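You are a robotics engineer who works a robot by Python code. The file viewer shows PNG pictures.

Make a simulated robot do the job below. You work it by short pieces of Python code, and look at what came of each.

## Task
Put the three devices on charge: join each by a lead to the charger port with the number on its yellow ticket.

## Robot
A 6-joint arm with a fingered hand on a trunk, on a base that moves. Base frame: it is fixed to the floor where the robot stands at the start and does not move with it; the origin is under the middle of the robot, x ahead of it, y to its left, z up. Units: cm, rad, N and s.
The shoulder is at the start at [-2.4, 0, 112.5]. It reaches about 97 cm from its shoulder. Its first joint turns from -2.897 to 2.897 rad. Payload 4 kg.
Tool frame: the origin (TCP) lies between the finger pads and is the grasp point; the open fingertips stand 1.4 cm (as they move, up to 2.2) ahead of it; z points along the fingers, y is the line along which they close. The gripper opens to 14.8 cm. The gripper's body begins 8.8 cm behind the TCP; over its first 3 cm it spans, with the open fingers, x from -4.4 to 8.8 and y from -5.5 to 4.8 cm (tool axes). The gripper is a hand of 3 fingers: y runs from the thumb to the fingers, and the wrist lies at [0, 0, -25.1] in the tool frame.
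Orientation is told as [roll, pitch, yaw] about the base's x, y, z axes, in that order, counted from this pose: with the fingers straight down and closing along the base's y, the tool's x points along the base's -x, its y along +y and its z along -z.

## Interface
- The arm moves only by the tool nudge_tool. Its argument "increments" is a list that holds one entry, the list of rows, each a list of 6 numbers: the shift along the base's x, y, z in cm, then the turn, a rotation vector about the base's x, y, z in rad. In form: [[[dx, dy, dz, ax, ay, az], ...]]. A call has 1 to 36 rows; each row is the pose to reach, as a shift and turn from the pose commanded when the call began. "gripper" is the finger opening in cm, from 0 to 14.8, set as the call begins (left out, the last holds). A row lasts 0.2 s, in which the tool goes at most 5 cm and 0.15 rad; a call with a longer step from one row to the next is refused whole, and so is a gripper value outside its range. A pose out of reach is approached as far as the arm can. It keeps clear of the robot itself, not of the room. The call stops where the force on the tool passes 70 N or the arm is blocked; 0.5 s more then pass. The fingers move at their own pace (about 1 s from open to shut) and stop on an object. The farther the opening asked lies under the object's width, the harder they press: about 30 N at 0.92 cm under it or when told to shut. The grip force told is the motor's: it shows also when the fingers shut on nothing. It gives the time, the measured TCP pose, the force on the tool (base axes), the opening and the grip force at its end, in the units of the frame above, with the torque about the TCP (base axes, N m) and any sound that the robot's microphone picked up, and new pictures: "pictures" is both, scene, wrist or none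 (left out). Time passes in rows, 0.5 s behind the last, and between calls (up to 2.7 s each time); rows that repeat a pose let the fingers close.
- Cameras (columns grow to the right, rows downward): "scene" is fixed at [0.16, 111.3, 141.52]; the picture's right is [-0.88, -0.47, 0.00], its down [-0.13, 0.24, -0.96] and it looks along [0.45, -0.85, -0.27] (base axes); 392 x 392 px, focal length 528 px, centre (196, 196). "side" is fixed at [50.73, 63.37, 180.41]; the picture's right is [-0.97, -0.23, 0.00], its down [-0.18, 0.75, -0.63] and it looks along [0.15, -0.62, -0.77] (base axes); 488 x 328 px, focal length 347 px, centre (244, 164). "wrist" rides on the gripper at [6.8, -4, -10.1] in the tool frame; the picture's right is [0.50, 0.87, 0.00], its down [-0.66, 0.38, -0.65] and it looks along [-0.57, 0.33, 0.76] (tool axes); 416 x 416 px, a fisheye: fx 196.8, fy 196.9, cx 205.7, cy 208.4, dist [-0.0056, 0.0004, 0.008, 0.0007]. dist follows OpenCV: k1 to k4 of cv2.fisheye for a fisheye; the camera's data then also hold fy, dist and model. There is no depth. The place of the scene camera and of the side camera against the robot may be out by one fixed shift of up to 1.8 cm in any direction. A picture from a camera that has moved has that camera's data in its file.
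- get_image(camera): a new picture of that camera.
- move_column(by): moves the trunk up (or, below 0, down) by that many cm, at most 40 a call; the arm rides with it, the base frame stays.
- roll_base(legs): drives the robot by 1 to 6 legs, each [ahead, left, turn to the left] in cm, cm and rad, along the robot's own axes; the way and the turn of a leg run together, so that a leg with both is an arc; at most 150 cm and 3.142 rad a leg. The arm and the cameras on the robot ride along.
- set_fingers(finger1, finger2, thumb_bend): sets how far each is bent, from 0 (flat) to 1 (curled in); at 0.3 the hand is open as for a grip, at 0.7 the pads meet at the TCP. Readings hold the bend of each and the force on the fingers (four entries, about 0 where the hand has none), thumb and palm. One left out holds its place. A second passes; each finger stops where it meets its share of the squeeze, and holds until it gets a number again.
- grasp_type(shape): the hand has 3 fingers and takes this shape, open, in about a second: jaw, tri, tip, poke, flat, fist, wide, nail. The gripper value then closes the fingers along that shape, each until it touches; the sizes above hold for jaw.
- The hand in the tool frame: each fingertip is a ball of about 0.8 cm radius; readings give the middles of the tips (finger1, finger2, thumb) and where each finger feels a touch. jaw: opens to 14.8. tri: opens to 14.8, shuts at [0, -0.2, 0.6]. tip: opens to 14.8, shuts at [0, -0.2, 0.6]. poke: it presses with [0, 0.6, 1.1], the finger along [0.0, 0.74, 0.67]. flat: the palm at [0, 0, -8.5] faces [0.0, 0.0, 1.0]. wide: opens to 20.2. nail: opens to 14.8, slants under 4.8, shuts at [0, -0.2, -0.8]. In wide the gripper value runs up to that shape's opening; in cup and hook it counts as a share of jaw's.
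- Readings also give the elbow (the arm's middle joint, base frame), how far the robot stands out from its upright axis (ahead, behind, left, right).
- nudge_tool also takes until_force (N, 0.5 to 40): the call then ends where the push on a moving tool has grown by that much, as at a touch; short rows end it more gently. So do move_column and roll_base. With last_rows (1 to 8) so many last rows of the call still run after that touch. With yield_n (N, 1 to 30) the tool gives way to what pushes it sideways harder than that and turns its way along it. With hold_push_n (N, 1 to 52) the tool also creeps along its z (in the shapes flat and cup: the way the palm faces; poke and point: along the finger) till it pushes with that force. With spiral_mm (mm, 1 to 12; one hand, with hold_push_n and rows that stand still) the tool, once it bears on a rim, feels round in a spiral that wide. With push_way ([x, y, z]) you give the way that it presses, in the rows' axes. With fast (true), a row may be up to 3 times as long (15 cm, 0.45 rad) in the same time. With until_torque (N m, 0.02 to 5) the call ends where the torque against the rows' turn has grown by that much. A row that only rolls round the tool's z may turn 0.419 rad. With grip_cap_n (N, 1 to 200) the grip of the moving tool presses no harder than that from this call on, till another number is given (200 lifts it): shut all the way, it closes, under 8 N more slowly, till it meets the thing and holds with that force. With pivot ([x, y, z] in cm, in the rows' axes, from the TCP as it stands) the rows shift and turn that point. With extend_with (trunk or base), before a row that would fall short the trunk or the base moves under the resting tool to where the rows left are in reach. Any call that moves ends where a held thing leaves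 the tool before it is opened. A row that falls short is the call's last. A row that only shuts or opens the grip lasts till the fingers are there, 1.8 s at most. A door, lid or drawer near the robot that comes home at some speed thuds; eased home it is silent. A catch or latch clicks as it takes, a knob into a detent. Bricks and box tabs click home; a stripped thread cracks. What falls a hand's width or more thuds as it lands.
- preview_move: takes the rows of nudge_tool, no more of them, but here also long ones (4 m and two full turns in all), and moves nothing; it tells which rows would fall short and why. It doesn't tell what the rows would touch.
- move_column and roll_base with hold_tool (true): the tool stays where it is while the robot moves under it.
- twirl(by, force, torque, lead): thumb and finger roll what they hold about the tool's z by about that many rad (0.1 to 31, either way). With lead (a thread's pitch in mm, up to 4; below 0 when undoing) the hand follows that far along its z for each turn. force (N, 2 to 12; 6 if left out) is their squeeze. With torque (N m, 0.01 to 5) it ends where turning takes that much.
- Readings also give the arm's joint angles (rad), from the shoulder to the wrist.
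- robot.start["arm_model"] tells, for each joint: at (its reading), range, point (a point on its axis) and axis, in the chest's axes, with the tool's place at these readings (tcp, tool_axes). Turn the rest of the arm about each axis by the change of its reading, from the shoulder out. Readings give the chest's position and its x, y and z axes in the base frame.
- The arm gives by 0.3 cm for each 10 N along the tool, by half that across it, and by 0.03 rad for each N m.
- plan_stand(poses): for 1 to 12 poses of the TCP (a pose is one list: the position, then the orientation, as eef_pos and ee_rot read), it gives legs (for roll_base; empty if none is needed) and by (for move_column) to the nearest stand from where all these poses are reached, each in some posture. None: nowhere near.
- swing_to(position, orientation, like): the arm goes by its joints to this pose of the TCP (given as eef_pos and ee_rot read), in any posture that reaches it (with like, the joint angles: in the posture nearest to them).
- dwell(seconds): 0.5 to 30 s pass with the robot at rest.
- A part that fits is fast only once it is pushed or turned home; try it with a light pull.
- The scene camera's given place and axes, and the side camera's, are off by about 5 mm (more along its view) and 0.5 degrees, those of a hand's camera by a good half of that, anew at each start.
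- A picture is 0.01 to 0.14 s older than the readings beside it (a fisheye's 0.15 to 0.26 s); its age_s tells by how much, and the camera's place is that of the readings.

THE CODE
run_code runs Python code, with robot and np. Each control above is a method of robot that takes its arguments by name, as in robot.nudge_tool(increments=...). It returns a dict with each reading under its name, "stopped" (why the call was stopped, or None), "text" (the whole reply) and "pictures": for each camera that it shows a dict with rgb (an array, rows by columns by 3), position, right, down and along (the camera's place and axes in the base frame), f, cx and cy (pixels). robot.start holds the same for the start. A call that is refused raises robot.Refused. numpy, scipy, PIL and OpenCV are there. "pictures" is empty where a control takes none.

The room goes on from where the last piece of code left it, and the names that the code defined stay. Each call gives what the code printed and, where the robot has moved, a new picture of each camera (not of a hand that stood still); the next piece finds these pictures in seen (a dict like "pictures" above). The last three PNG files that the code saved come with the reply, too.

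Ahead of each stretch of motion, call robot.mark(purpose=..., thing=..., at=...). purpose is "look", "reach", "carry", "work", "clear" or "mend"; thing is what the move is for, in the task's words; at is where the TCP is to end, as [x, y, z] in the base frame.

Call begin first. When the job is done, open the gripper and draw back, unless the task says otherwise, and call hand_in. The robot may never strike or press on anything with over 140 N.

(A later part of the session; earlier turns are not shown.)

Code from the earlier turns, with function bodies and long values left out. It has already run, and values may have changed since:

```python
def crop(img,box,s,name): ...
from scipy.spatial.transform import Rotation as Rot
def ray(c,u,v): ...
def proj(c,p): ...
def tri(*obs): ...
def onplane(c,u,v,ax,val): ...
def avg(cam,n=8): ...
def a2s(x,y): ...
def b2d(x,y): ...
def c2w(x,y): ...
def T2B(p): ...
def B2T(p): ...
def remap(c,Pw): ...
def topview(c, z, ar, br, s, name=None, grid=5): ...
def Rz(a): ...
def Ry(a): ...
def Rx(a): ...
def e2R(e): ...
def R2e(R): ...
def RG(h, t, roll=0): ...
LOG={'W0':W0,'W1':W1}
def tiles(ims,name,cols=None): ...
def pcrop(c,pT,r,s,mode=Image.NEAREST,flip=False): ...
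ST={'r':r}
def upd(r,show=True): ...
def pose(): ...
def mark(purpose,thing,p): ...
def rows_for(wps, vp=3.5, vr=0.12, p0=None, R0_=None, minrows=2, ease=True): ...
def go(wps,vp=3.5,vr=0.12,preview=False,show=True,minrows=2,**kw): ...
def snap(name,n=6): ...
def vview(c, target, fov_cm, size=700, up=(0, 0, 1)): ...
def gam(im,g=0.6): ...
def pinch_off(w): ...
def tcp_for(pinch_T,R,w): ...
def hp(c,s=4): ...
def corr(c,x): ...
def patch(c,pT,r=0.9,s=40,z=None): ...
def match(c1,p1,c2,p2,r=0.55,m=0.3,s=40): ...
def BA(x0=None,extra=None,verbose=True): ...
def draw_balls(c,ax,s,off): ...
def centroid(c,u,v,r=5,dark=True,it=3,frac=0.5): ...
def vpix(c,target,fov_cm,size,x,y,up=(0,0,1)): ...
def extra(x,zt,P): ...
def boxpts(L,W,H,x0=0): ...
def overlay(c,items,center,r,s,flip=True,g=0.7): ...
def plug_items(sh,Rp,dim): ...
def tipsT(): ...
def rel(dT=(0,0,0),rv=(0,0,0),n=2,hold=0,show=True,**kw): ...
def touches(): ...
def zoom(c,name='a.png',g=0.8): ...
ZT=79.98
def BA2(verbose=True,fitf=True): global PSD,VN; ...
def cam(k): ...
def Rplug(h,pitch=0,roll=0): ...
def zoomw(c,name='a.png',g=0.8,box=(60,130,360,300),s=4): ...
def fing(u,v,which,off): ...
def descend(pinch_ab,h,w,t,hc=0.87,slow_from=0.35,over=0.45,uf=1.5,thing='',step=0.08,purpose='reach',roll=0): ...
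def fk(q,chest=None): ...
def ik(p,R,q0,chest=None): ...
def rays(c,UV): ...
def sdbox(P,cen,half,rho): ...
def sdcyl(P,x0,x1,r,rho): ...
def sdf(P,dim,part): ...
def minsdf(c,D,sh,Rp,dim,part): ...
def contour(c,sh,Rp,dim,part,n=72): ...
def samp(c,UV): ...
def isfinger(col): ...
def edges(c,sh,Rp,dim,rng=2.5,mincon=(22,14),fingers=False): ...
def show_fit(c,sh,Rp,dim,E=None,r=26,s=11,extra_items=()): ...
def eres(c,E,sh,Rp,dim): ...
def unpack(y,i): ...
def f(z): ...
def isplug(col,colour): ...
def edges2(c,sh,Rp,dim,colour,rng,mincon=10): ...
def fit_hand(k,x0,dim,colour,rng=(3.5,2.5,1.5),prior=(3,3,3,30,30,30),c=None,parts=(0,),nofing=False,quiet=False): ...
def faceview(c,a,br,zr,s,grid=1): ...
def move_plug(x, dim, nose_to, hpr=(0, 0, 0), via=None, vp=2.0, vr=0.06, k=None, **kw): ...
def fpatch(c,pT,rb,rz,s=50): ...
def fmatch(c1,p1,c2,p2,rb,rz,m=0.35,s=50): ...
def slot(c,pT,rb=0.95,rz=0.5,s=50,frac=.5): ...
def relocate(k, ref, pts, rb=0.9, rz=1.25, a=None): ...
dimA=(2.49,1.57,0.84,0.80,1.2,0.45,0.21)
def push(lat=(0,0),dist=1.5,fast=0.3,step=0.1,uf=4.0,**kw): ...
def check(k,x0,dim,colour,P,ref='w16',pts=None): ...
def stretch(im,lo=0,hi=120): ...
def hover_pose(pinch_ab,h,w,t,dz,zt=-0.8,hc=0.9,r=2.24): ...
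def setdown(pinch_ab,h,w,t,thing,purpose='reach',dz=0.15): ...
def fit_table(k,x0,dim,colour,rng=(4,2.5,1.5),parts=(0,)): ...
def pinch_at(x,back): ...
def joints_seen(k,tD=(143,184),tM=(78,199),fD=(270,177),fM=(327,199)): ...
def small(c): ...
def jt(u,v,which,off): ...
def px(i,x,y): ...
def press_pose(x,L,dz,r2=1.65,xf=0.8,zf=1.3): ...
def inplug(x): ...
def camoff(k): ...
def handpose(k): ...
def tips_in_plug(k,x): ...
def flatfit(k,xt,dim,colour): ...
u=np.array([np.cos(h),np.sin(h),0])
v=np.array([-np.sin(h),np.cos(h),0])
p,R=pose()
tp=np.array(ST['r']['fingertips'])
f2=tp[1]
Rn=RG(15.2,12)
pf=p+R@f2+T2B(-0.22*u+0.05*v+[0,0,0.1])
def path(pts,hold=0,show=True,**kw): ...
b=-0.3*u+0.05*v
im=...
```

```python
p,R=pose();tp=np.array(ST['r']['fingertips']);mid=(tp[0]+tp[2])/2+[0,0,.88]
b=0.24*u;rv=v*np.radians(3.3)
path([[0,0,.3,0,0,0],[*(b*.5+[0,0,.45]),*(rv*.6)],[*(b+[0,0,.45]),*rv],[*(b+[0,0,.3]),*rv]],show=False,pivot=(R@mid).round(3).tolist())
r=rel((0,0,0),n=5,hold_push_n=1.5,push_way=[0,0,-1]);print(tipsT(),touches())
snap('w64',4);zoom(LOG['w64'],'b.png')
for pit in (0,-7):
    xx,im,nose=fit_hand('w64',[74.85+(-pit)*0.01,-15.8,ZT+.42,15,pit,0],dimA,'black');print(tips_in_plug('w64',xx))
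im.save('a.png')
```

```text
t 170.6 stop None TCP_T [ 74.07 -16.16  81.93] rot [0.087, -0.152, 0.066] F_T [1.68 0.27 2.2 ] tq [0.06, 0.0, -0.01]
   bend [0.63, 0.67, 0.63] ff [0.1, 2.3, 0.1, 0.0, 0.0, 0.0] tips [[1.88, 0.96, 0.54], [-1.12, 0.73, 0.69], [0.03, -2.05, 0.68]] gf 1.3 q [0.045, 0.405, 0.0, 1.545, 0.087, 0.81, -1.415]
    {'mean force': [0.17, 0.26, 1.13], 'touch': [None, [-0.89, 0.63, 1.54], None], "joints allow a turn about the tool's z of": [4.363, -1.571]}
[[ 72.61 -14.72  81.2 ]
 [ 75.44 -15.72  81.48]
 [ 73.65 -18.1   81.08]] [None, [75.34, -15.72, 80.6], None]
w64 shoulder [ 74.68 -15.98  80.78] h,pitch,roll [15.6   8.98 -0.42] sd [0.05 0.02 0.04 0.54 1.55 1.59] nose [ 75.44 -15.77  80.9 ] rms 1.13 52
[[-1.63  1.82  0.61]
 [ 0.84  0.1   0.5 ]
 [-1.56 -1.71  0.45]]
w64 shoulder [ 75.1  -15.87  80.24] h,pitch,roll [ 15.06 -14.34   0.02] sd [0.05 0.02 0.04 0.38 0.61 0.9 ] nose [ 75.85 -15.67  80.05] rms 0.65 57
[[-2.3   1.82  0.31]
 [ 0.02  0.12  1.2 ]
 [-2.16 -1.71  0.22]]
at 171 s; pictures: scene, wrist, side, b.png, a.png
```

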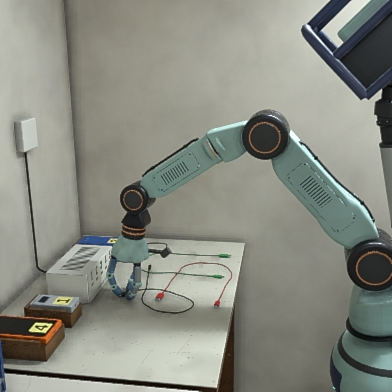

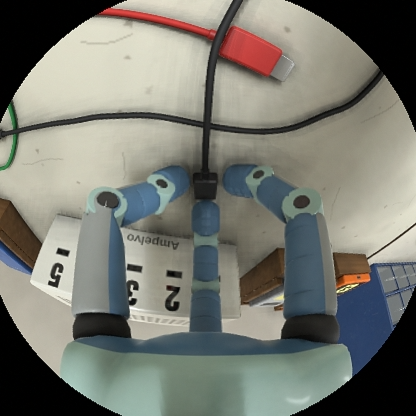

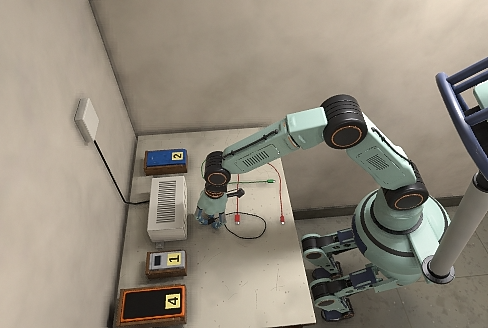

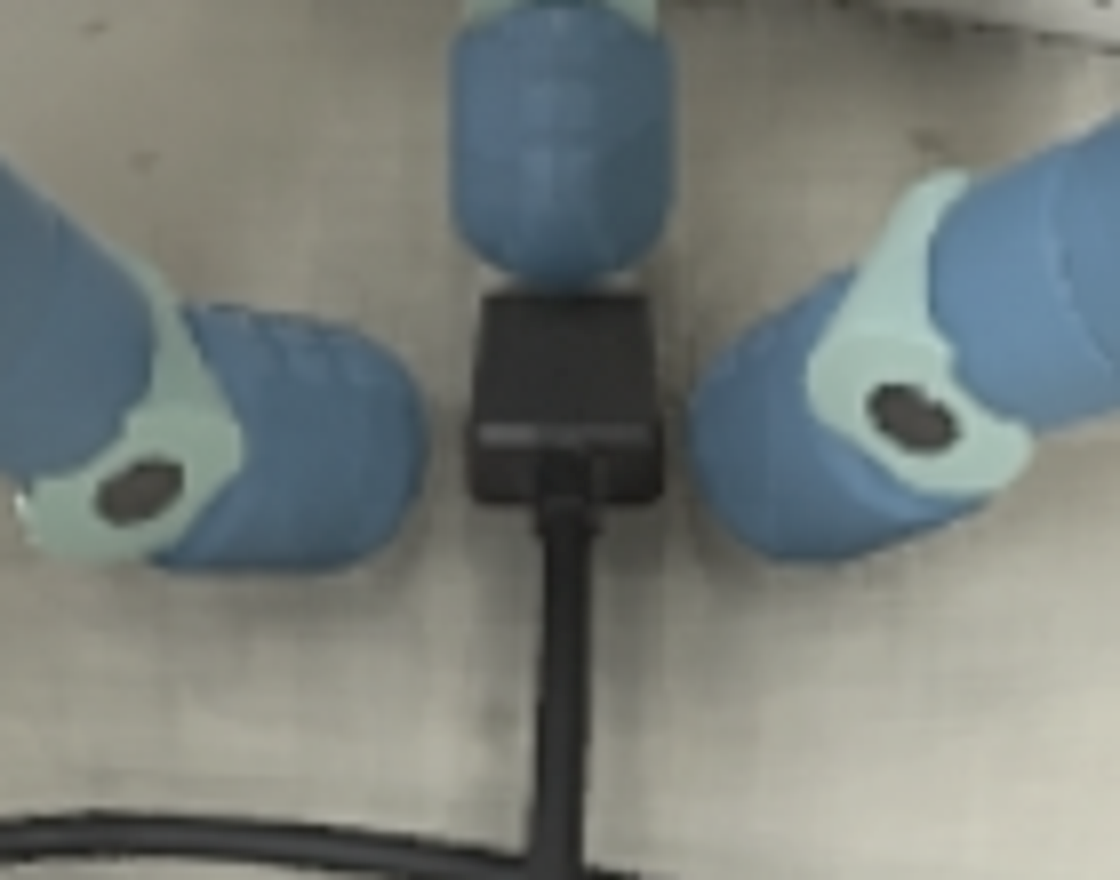

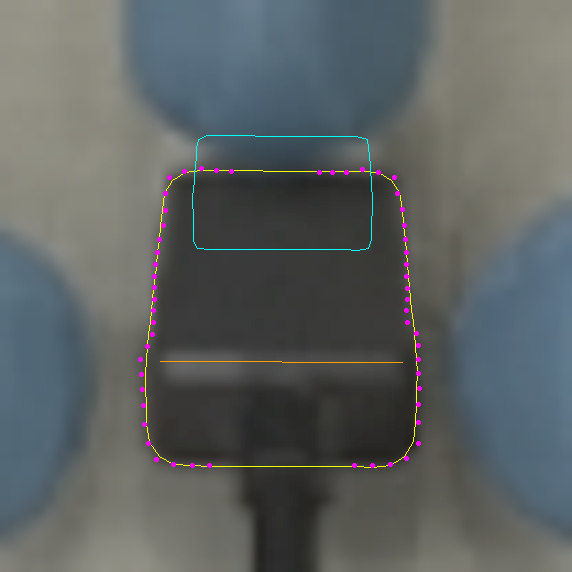

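```python
mark('reach','black lead USB plug: pinch its sides',pose()[0])
r=upd(robot.set_fingers(finger1=0.685,thumb_bend=0.685));print(tipsT(),touches())
t=np.array(r['fingertips']);print(np.hypot(t[:,0],t[:,1]),np.linalg.norm(t[0]-t[2]))
snap('w65',4);zoom(LOG['w65'],'b.png')
x65,im,nose=fit_hand('w65',xx,dimA,'black');print(tips_in_plug('w65',x65));im.save('a.png')
```

```text
t 171.6 stop None TCP_T [ 74.06 -16.18  81.9 ] rot [0.087, -0.15, 0.066] F_T [-0.74 -0.91  3.4 ] tq [0.06, -0.03, 0.0]
   bend [0.65, 0.66, 0.69] ff [14.3, 3.7, 0.0, 0.0, 15.2, 0.0] tips [[1.16, 1.05, 0.83], [-1.12, 0.73, 0.69], [0.03, -1.21, 0.7]] gf 16.3 q [0.047, 0.403, 0.0, 1.543, 0.087, 0.813, -1.417]
    {'mean force': [-0.29, -0.85, 3.09], 'touch': [[1.06, 0.59, 0.75], [-1.13, 0.46, 1.53], [0.19, -0.76, 0.79]]}
[[ 73.35 -14.83  81.  ]
 [ 75.42 -15.73  81.45]
 [ 73.84 -17.31  81.1 ]] [[73.32, -15.3, 81.05], [75.5, -15.96, 80.6], [73.82, -16.83, 81.03]]
[1.56 1.34 1.21] 2.53009881229963
w65 shoulder [ 75.14 -15.81  80.19] h,pitch,roll [  9.41 -11.3   -1.49] sd [0.11 0.04 0.09 0.6  1.11 1.14] nose [ 75.92 -15.68  80.03] rms 0.68 29
[[-1.86  1.24  0.44]
 [-0.09 -0.02  1.23]
 [-1.81 -1.29  0.49]]
at 172 s; pictures: scene, wrist, side, b.png, a.png
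```

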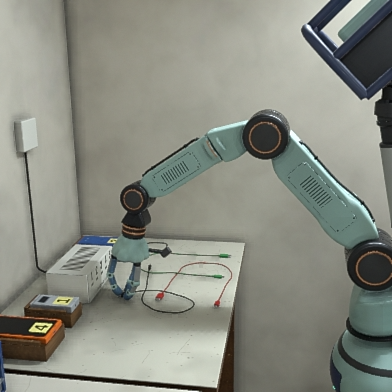

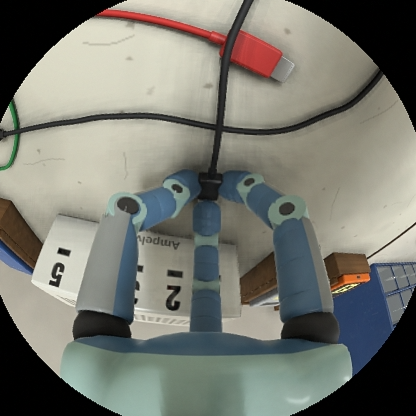

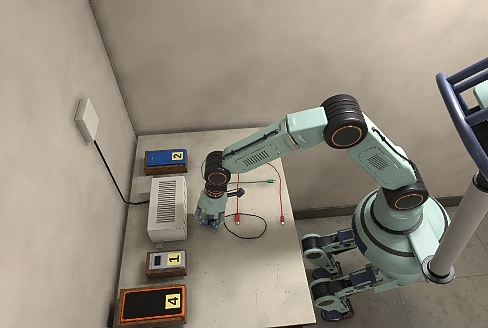

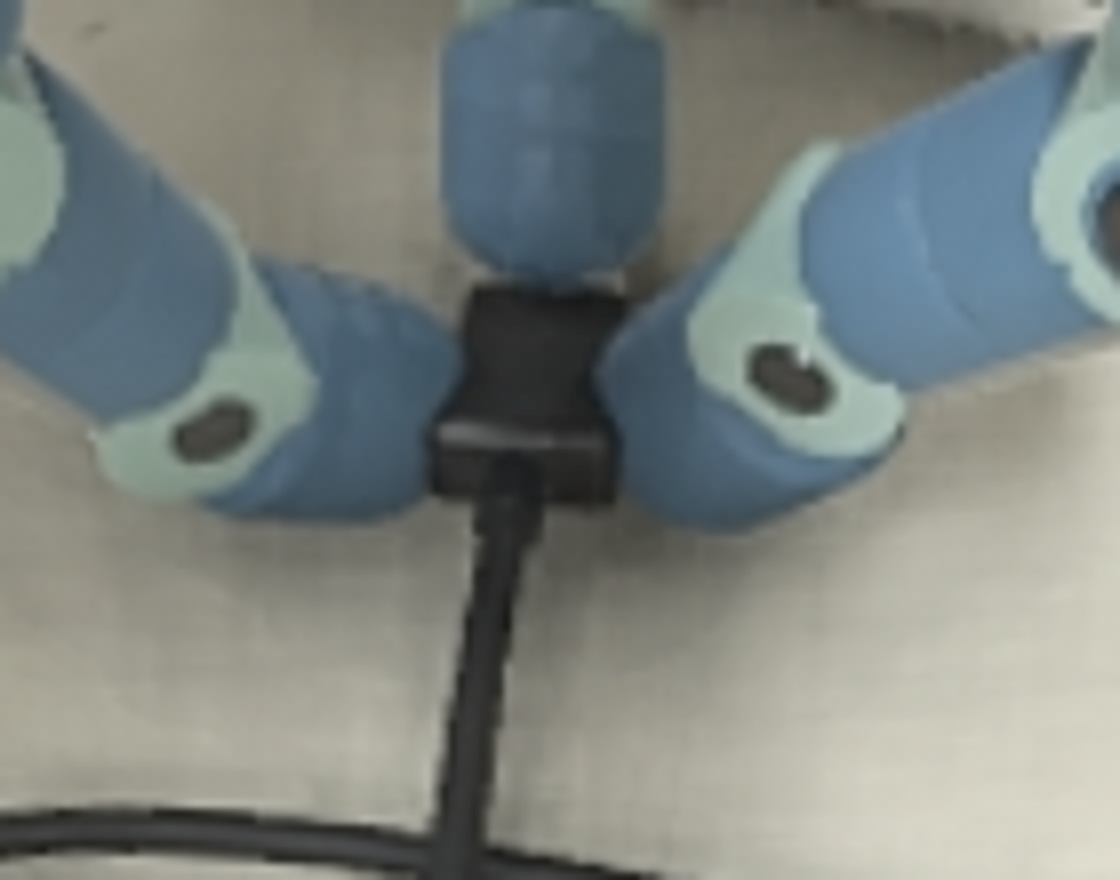

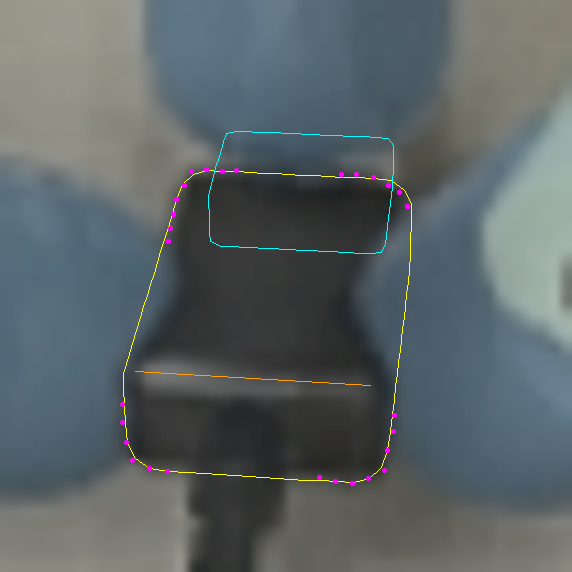

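```python
rows,pe=move_plug(x65,dimA,[76.5,-13.8,86.3],(0,0,0),via=None,k='w65')
p,R=pose();dR=Rot.from_rotvec(rows[-1][3:]);d=np.array(rows[-1][:3])
mark('carry','black lead USB plug to charger port 1',p+d)
r=go([(p+[0,0,1.5],R),(p+d,dR.as_matrix()@R)],vp=1.2,vr=0.07);print(tipsT(),touches())
r=upd(robot.set_fingers(finger2=0.1));print(tipsT(),touches())
snap('w66',4);zoom(LOG['w66'],'b.png')
x66,im,nose=fit_hand('w66',[75.7,-13.8,86.3,0,0,0],dimA,'black');print(tips_in_plug('w66',x66));im.save('a.png')
```

```text
t 173.7 stop None TCP_T [ 74.18 -13.92  87.47] rot [0.193, -0.314, -0.12] F_T [ 0.34 -1.17 -0.1 ] tq [0.03, 0.0, 0.02]
   bend [0.65, 0.67, 0.67] ff [5.1, 0.2, 0.0, 0.0, 5.2, 0.0] tips [[1.63, 0.56, 0.83], [-1.19, 0.71, 0.57], [-0.02, -1.65, 0.76]] gf 5.1 q [0.002, 0.239, 0.0, 1.688, 0.07, 0.634, -1.203]
    {'touch': [[1.29, 0.13, 0.79], None, [0.45, -1.22, 0.84]], "joints allow a turn about the tool's z of": [4.189, -1.745]}
[[ 73.29 -12.7   86.29]
 [ 75.67 -13.75  87.44]
 [ 73.85 -15.4   86.47]] [[73.4, -13.24, 86.36], None, [73.63, -14.81, 86.32]]
t 175.0 stop None TCP_T [ 74.19 -13.93  87.47] rot [0.193, -0.314, -0.12] F_T [-0.25  0.19  0.1 ] tq [-0.01, -0.02, -0.04]
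   bend [0.68, 0.28, 0.68] ff [0.1, 0.0, 0.1, 0.0, 0.0, 0.0] tips [[1.32, 0.07, 0.52], [-7.44, 4.3, 0.42], [0.0, -1.15, 0.58]] gf 0.1 q [0.002, 0.239, 0.0, 1.686, 0.07, 0.634, -1.204]
    {'mean force': [0.04, 0.1, 0.06]}
[[ 73.27 -13.29  86.59]
 [ 82.32 -13.1   90.16]
 [ 73.96 -14.95  86.72]] []
w66 shoulder [ 75.7 -13.8  86.3] h,pitch,roll [-0. -0.  0.] sd [ 3.  3.  3. 30. 30. 30.] nose [ 76.5 -13.8  86.3] rms 0.0 0
[[-2.38  0.53  0.33]
 [ 6.67  0.71  3.89]
 [-1.69 -1.13  0.47]]
at 175 s; pictures: scene, wrist, side, b.png, a.png
```

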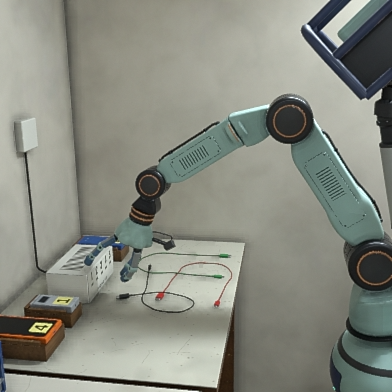

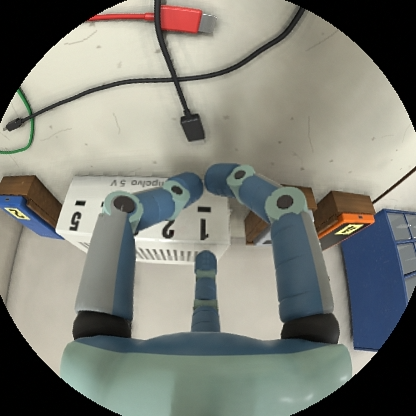

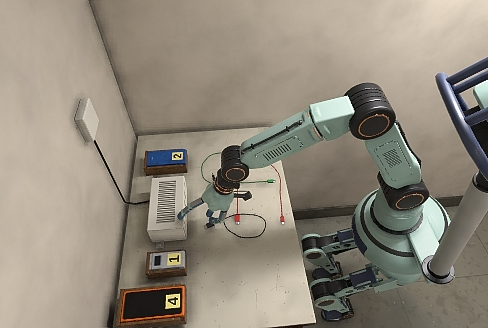

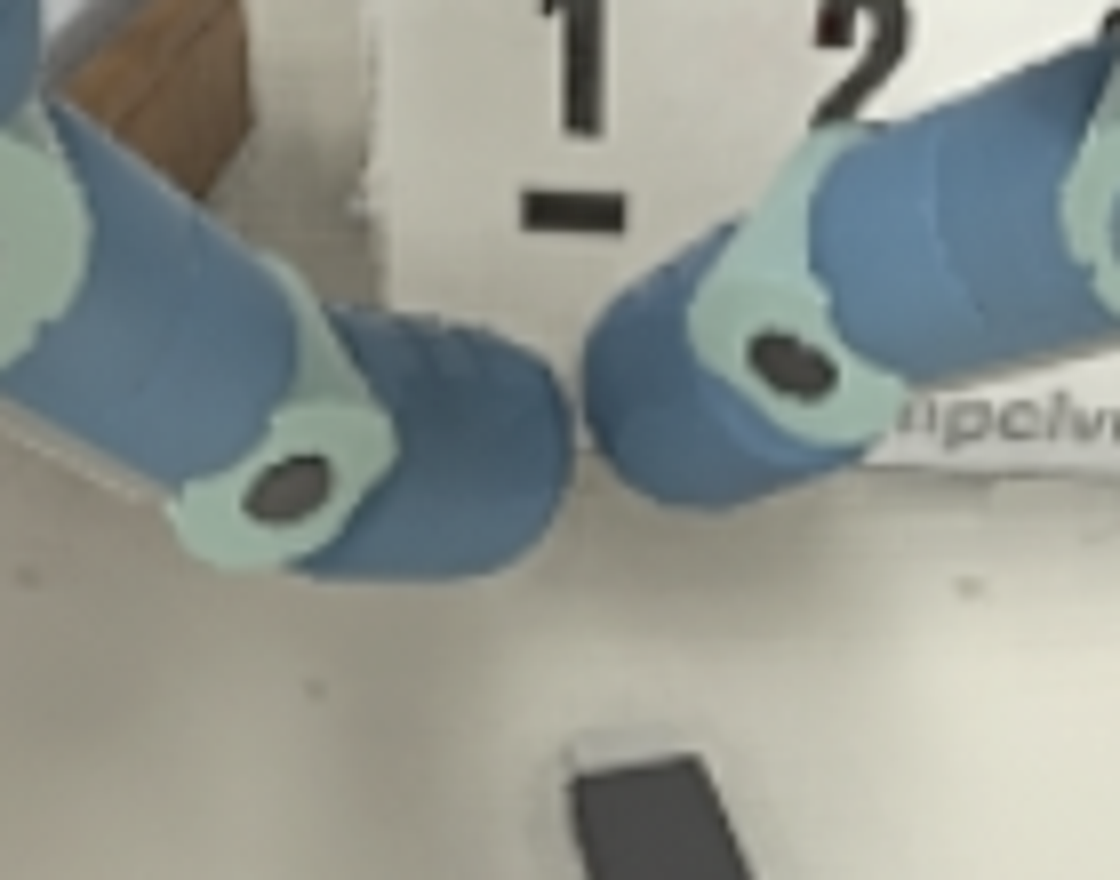

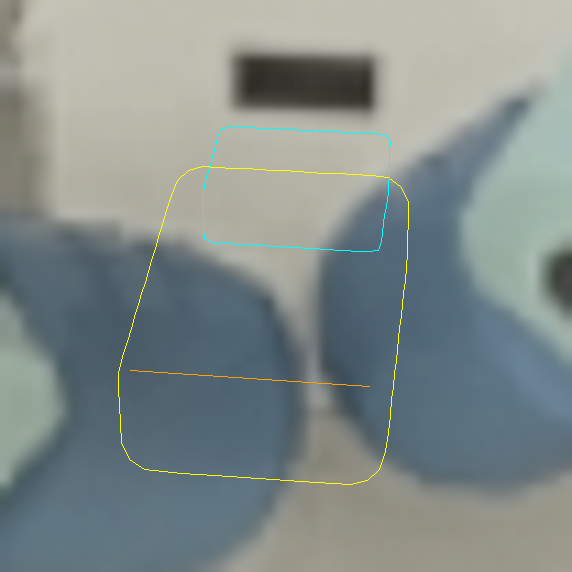

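```python
c=cam('w66');print(B2T(onplane(c,195,140,2,ZT+.6)),B2T(onplane(c,189,116,2,ZT+.6)))
q=B2T(onplane(c,195,140,2,ZT+.6));q2=B2T(onplane(c,189,116,2,ZT+.6))
xt,im=fit_table('w66',[q[0],q[1],np.degrees(np.arctan2(q[1]-q2[1],q[0]-q2[0]))],dimA,'black');im.save('a.png')
mark('mend','black lead USB plug, dropped: shape fingers for the pinch',pose()[0])
r=upd(robot.set_fingers(finger1=0.63,finger2=0.657,thumb_bend=0.63))
t=np.array(r['fingertips']);print(np.hypot(t[:,0],t[:,1]),t[:,2])
```

```text
[ 75.38 -14.73  80.58] [ 72.75 -15.39  80.58]
w66 shoulder,heading [ 75.27 -14.63  18.83] rms 0.3 65
t 176.3 stop None TCP_T [ 74.19 -13.93  87.46] rot [0.193, -0.314, -0.12] F_T [-0.4   0.67 -0.3 ] tq [-0.04, -0.03, 0.03]
   bend [0.63, 0.62, 0.63] ff [0.0, 0.1, 0.0, 0.1, 0.0, 0.1] tips [[1.79, 1.0, 0.56], [-1.87, 1.07, 0.67], [0.01, -2.03, 0.57]] gf 0.1 q [0.002, 0.239, 0.0, 1.686, 0.07, 0.634, -1.204]
    {'mean force': [-0.07, -0.15, -0.26]}
[2.05 2.15 2.03] [0.56 0.67 0.57]
at 176 s; pictures: scene, wrist, side, a.png
```

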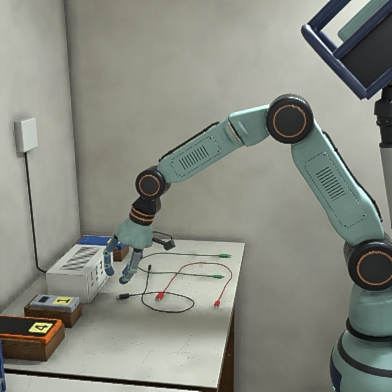

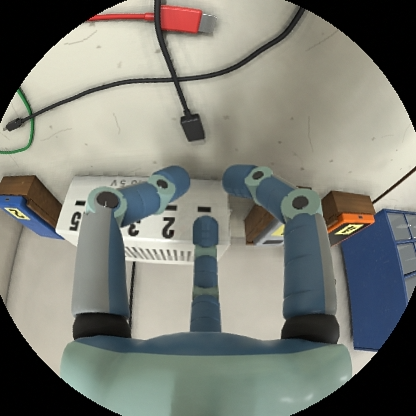

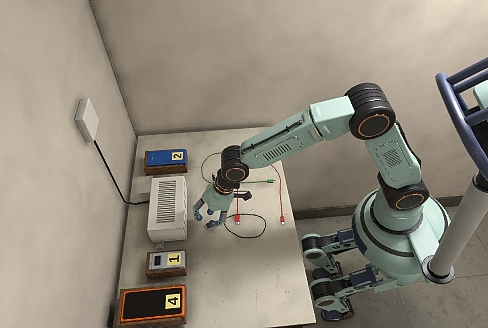

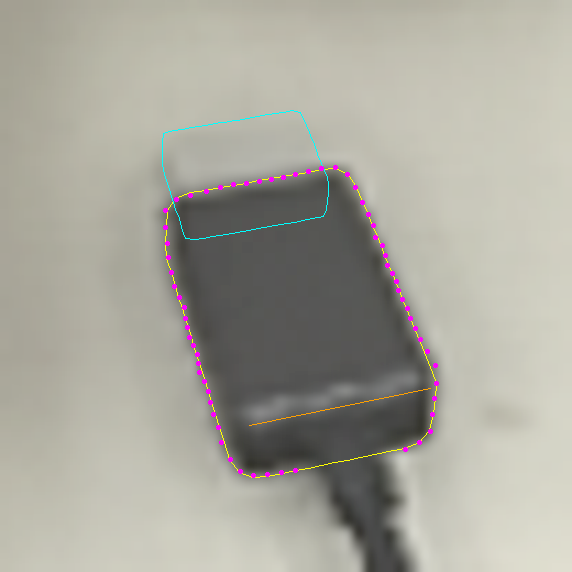

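```python
pe,Rh=press_pose(xt,9.5,1.1,r2=1.73,xf=0.5,zf=1.45);print(B2T(pe))
mark('reach','black lead USB plug',pe-[0,0,1.1])
r=go([(pe+T2B([-0.1,0,1.8]),RG(xt[2]-2,12)),(pe,Rh)],vp=1.2,vr=0.07)
t=np.array(r['fingertips']);print(np.hypot(t[:,0],t[:,1]),t[:,2])
snap('w67',4);zoom(LOG['w67'],'b.png')
x,im=flatfit('w67',xt,dimA,'black');im.save('a.png')
x2,_=fit_table('w67',xt,dimA,'black');print(tips_in_plug('w67',[x2[0],x2[1],ZT+.42,x2[2],0,0]))
```

```text
[ 74.04 -15.05  82.84]
t 178.4 stop None TCP_T [ 74.12 -15.05  82.84] rot [0.085, -0.152, 0.125] F_T [-0.45 -0.69  0.9 ] tq [0.01, 0.01, 0.01]
   bend [0.63, 0.65, 0.63] ff [0.0, 0.0, 0.1, 0.1, 0.0, 0.0] tips [[1.79, 1.0, 0.56], [-1.5, 0.85, 0.62], [0.01, -2.03, 0.57]] gf 0.0 q [0.03, 0.394, 0.0, 1.531, 0.089, 0.838, -1.457]
    {"joints allow a turn about the tool's z of": [4.363, -1.571]}
[2.05 1.72 2.03] [0.56 0.62 0.57]
w67 shoulder [ 75.29 -14.47  80.14] h,pitch,roll [17.68 -0.36 -0.36] sd [0.04 0.02 0.04 0.39 0.63 0.69] nose [ 76.05 -14.22  80.14] rms 0.53 64
[[-2.32  1.75  1.91]
 [ 0.45  0.01  2.34]
 [-2.24 -1.77  1.88]]
w67 shoulder,heading [ 75.06 -14.54  17.71] rms 0.82 64
[[-2.07  1.76  1.66]
 [ 0.7   0.02  2.08]
 [-1.99 -1.75  1.65]]
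at 178 s; pictures: scene, wrist, side, b.png, a.png
```

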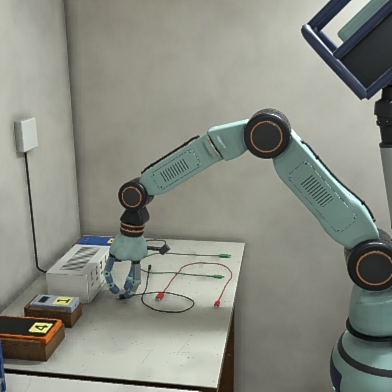

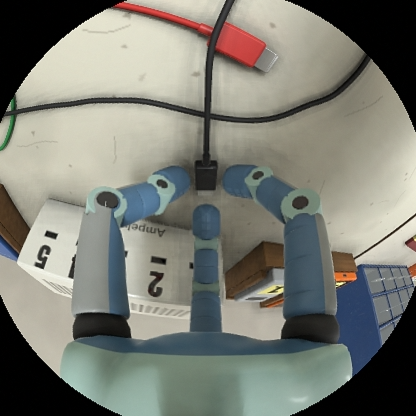

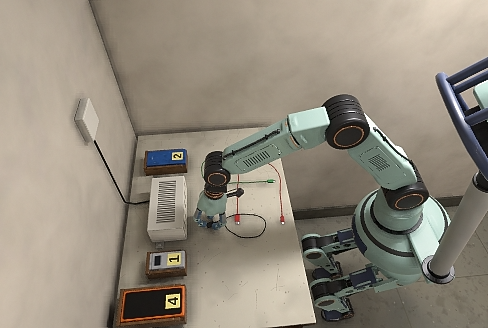

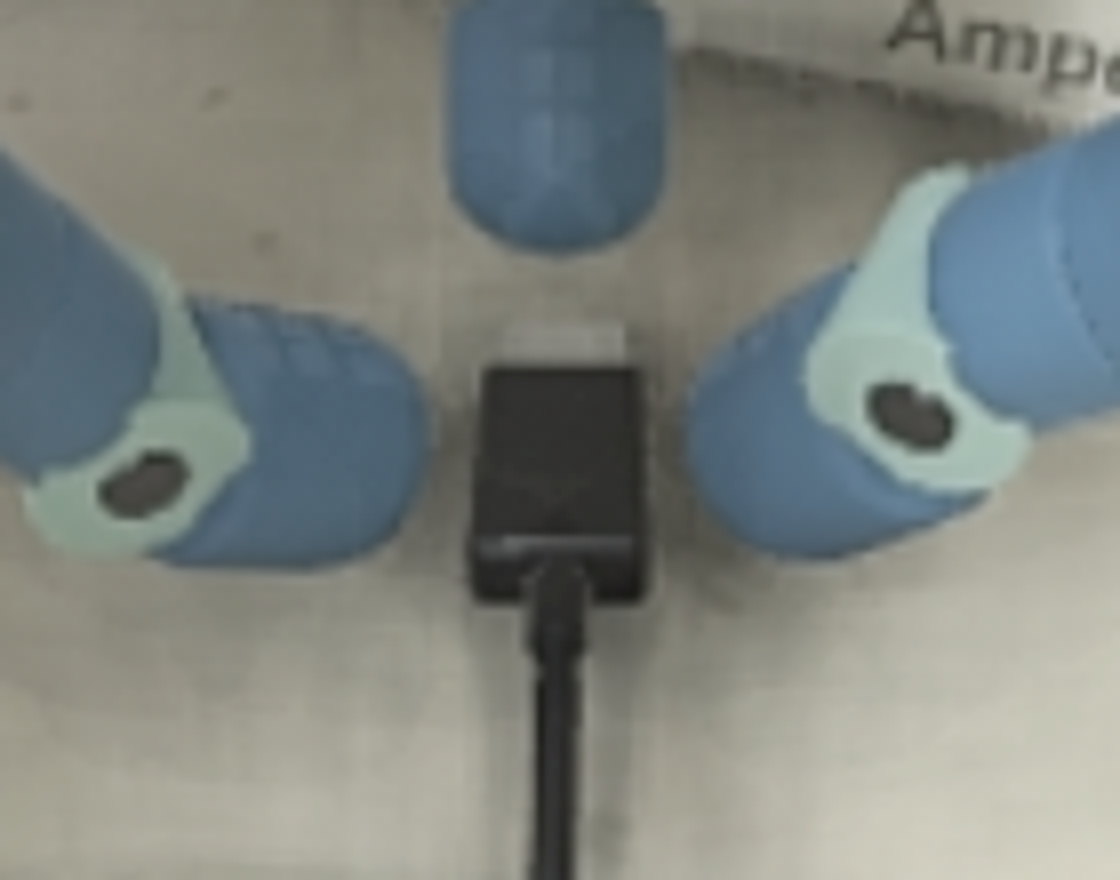

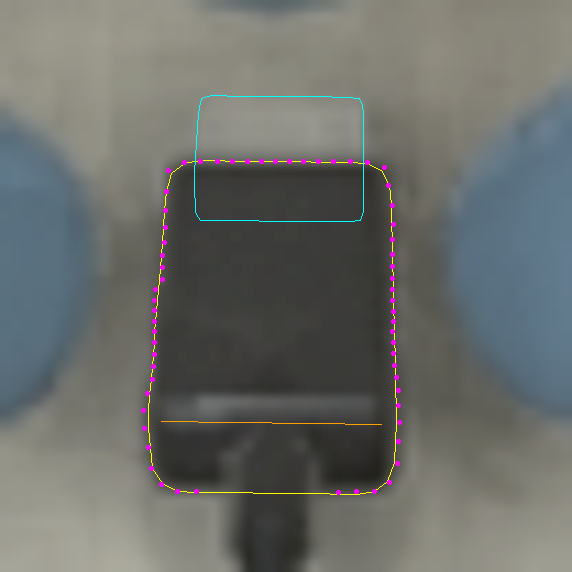

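```python
r=upd(robot.set_fingers(finger2=0.69),False);t=np.array(r['fingertips']);print(np.hypot(t[:,0],t[:,1]),t[:,2])
h=np.radians(18);u=np.array([np.cos(h),np.sin(h),0]);v=np.array([-np.sin(h),np.cos(h),0])
p,R=pose();fwd=(1.72-np.hypot(*t[1,:2]))-0.08
rv=-v*np.radians(1.5);b=fwd*u
path([[*(b*.4+[0,0,-.15]),*(rv*.4)],[*(b*.8+[0,0,-.45]),*(rv*.8)],[*(b+[0,0,-.75]),*rv]],show=True,pivot=(R@t[1]).round(3).tolist());print(tipsT())
snap('w68',4);zoom(LOG['w68'],'b.png')
x,im=flatfit('w68',xt,dimA,'black');im.save('a.png')
x2,_=fit_table('w68',xt,dimA,'black');print(tips_in_plug('w68',[x2[0],x2[1],ZT+.42,x2[2],0,0]))
```

```text
[2.05 0.98 2.03] [0.56 0.57 0.57]
t 180.2 stop None TCP_T [ 74.73 -14.82  82.22] rot [0.093, -0.169, 0.124] F_T [1.18 0.65 0.1 ] tq [-0.01, 0.03, -0.01]
   bend [0.63, 0.69, 0.63] ff [0.0, 0.1, 0.0, 0.1, 0.0, 0.0] tips [[1.79, 1.0, 0.56], [-0.86, 0.47, 0.57], [0.01, -2.03, 0.57]] gf 0.1 q [0.026, 0.408, 0.0, 1.531, 0.094, 0.806, -1.461]
    {"joints allow a turn about the tool's z of": [4.363, -1.396]}
[[ 73.3  -13.45  81.46]
 [ 75.76 -14.51  81.85]
 [ 74.44 -16.77  81.47]]
w68 shoulder [ 75.45 -14.5   80.35] h,pitch,roll [18.16  0.84  0.36] sd [0.05 0.02 0.04 0.46 0.81 0.7 ] nose [ 76.21 -14.25  80.37] rms 0.94 65
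[[-1.76  1.74  1.17]
 [ 0.25 -0.02  1.54]
 [-1.71 -1.77  1.2 ]]
w68 shoulder,heading [ 75.39 -14.52  18.11] rms 0.75 65
[[-1.72  1.74  1.11]
 [ 0.29 -0.03  1.49]
 [-1.67 -1.78  1.12]]
at 180 s; pictures: scene, wrist, side, b.png, a.png
```

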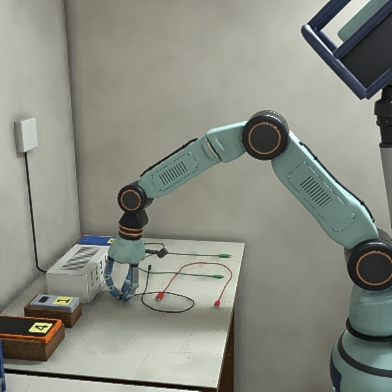

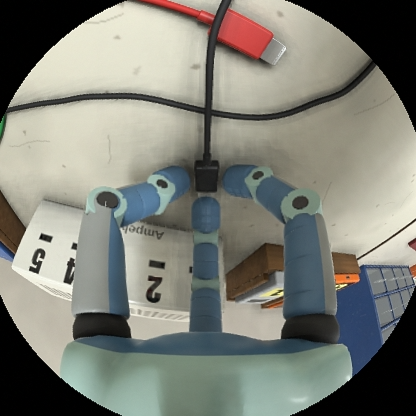

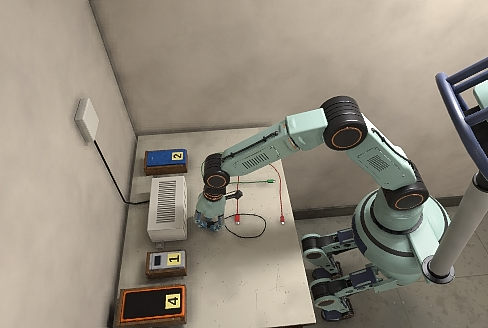

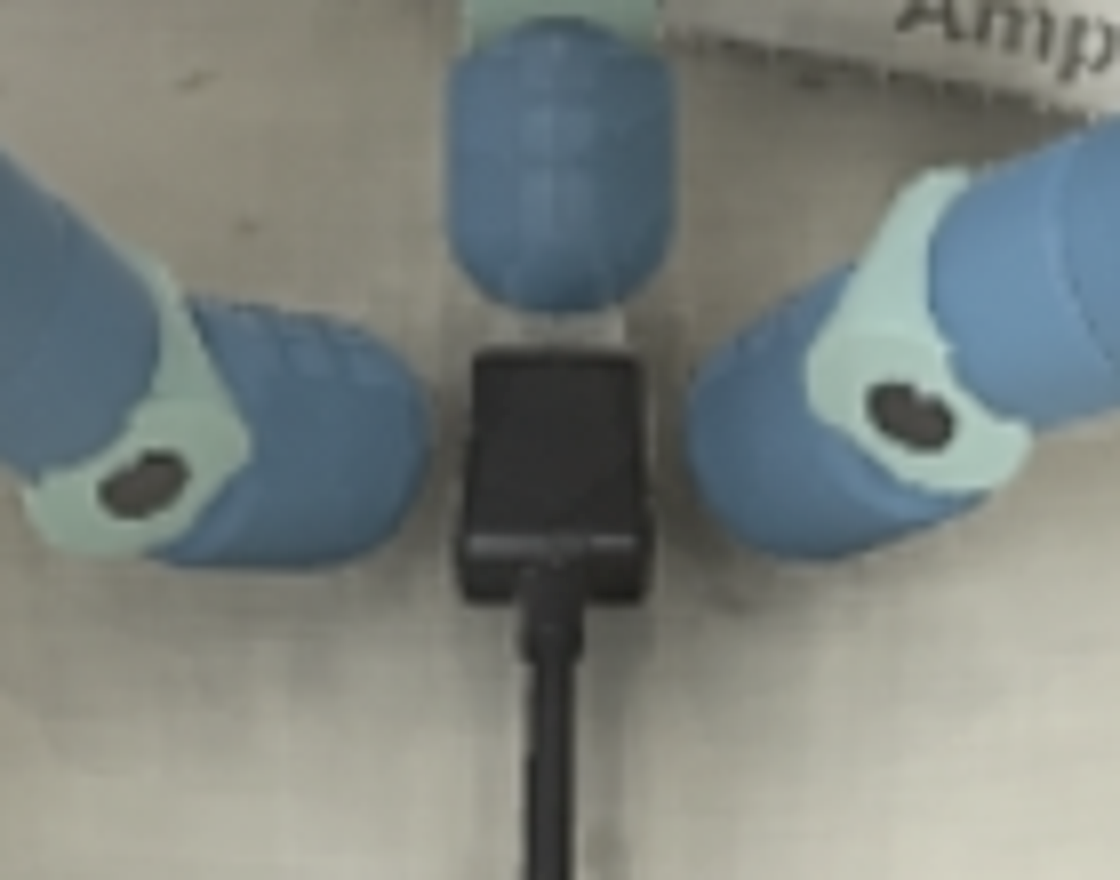

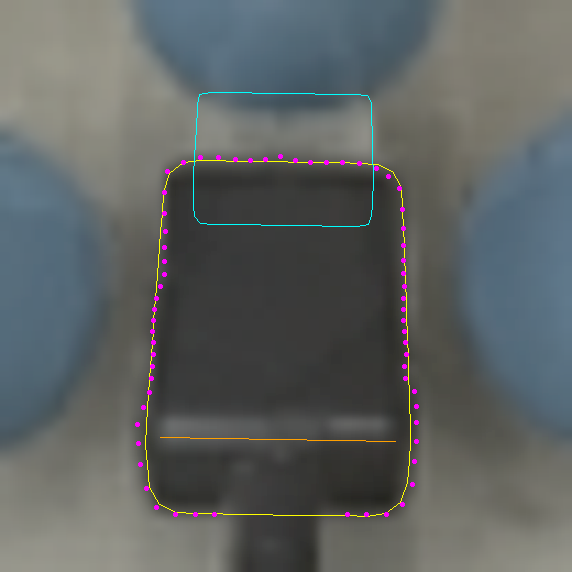

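```python
b=0.24*u
path([b*.7+[0,0,-.05],b+[0,0,-.2]],show=False)
r=rel((0,0,0),n=6,hold_push_n=1.5,push_way=[0,0,-1]);print(tipsT(),touches())
snap('w69',4);zoom(LOG['w69'],'b.png')
for pit in (0,-12):
    xx,im,nose=fit_hand('w69',[75.35+(-pit)*0.012,-14.5,ZT+.4,18,pit,0],dimA,'black');print(tips_in_plug('w69',xx))
im.save('a.png')
```

```text
t 182.2 stop None TCP_T [ 74.87 -14.84  81.72] rot [0.093, -0.167, 0.124] F_T [0.41 0.28 1.  ] tq [-0.01, -0.01, -0.02]
   bend [0.63, 0.69, 0.63] ff [0.7, 0.4, 0.0, 0.0, 0.2, 0.0] tips [[1.79, 1.0, 0.56], [-0.86, 0.47, 0.57], [0.01, -2.03, 0.57]] gf 0.8 q [0.026, 0.417, 0.0, 1.527, 0.094, 0.801, -1.461]
    {'mean force': [-0.39, 0.12, 0.84], 'touch': [[1.92, 0.64, 1.52], [-0.91, 0.15, 1.48], None], "joints allow a turn about the tool's z of": [4.363, -1.396]}
[[ 73.43 -13.46  80.96]
 [ 75.89 -14.52  81.35]
 [ 74.57 -16.79  80.97]] [[73.41, -13.74, 79.97], [76.04, -14.79, 80.43], None]
w69 shoulder [ 75.25 -14.58  80.16] h,pitch,roll [19.68 -4.75 -0.26] sd [0.04 0.02 0.04 0.43 0.72 1.03] nose [ 76.   -14.31  80.09] rms 0.78 63
[[-1.44  1.78  0.68]
 [ 0.48 -0.05  1.21]
 [-1.48 -1.74  0.67]]
w69 shoulder [ 75.69 -14.44  79.63] h,pitch,roll [ 19.35 -21.07  -1.47] sd [0.06 0.02 0.05 0.44 0.56 0.95] nose [ 76.4  -14.19  79.34] rms 1.3 61
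[[-2.19  1.76  0.6 ]
 [-0.5  -0.07  1.62]
 [-2.22 -1.75  0.51]]
at 182 s; pictures: scene, wrist, side, b.png, a.png
```

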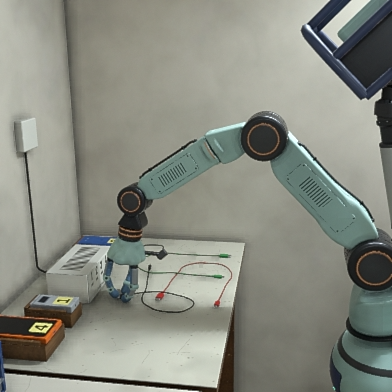

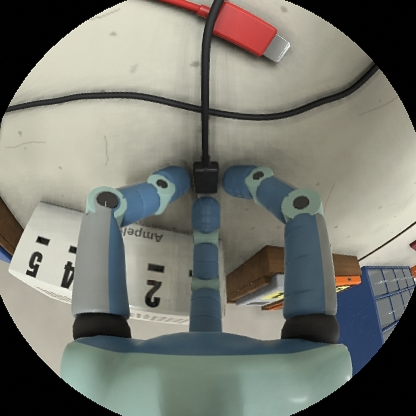

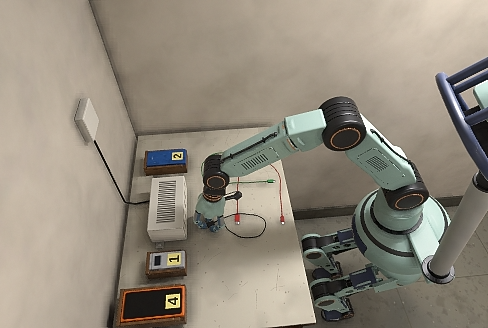

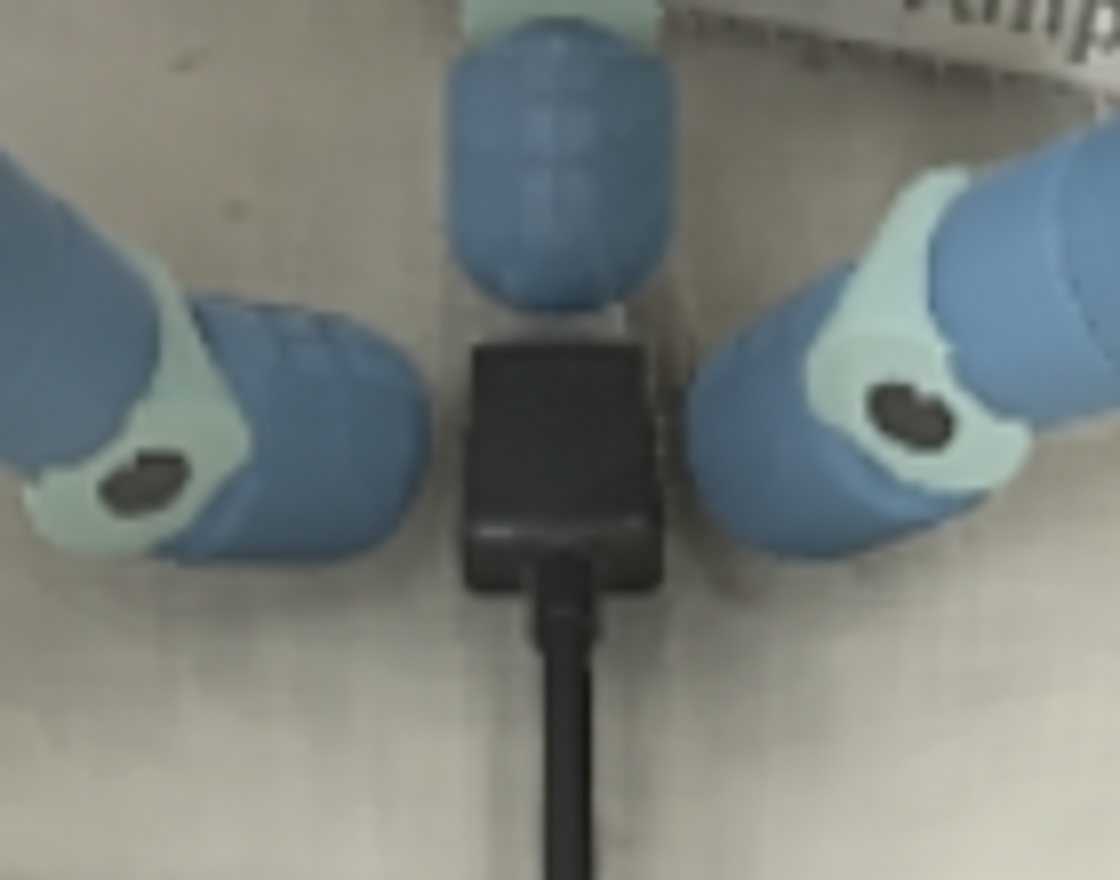

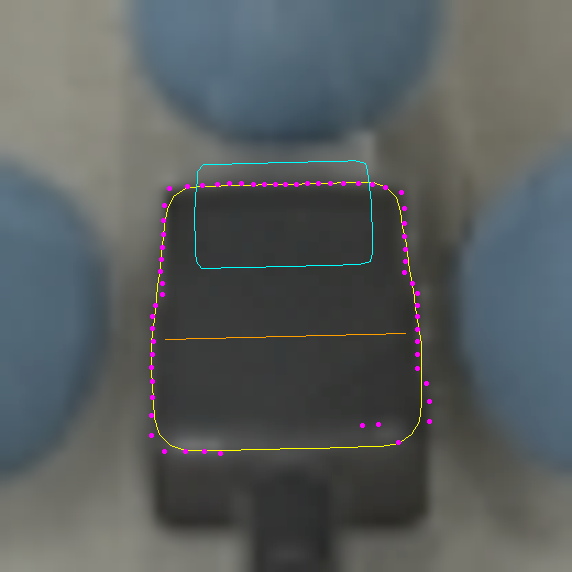

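```python
p,R=pose();tp=np.array(ST['r']['fingertips'])
b=-0.25*u;rv=v*np.radians(1.2)
path([[0,0,.3,0,0,0],[*(b*.6+[0,0,.38]),*(rv*.6)],[*(b+[0,0,.25]),*rv]],show=False,pivot=(R@tp[1]).round(3).tolist())
r=rel((0,0,0),n=6,hold_push_n=1.5,push_way=[0,0,-1]);print(tipsT(),touches())
snap('w70',4);zoom(LOG['w70'],'b.png')
for pit in (-5,-12):
    xx,im,nose=fit_hand('w70',[75.2+(-pit)*0.012,-14.56,ZT+.36,19.5,pit,0],dimA,'black');print(tips_in_plug('w70',xx))
im.save('a.png')
```

```text
t 185.6 stop None TCP_T [ 74.87 -14.83  81.56] rot [0.093, -0.167, 0.124] F_T [ 0.34 -0.54  2.9 ] tq [0.0, 0.03, 0.03]
   bend [0.63, 0.69, 0.63] ff [1.2, 0.3, 0.0, 0.0, 1.0, 0.0] tips [[1.79, 1.0, 0.56], [-0.86, 0.47, 0.57], [0.01, -2.03, 0.57]] gf 1.5 q [0.026, 0.415, 0.0, 1.529, 0.093, 0.801, -1.459]
    {'mean force': [0.12, 0.12, 0.84], 'touch': [[1.87, 0.62, 1.53], None, [0.54, -2.18, 1.51]], "joints allow a turn about the tool's z of": [4.363, -1.571]}
[[ 73.44 -13.45  80.8 ]
 [ 75.89 -14.51  81.19]
 [ 74.58 -16.78  80.81]] [[73.46, -13.76, 79.8], None, [74.21, -16.76, 79.79]]
w70 shoulder [ 75.16 -14.61  80.2 ] h,pitch,roll [19.87 -2.32  0.37] sd [0.04 0.02 0.04 0.39 0.78 0.98] nose [ 75.91 -14.34  80.17] rms 0.85 62
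[[-1.34  1.81  0.67]
 [ 0.6  -0.02  1.15]
 [-1.39 -1.71  0.71]]
w70 shoulder [ 75.55 -14.47  79.71] h,pitch,roll [ 20.01 -19.68  -0.72] sd [0.05 0.02 0.05 0.41 0.62 0.99] nose [ 76.26 -14.21  79.45] rms 0.8 60
[[-2.03  1.8   0.6 ]
 [-0.33 -0.05  1.59]
 [-2.1  -1.72  0.55]]
at 186 s; pictures: scene, wrist, side, b.png, a.png
```

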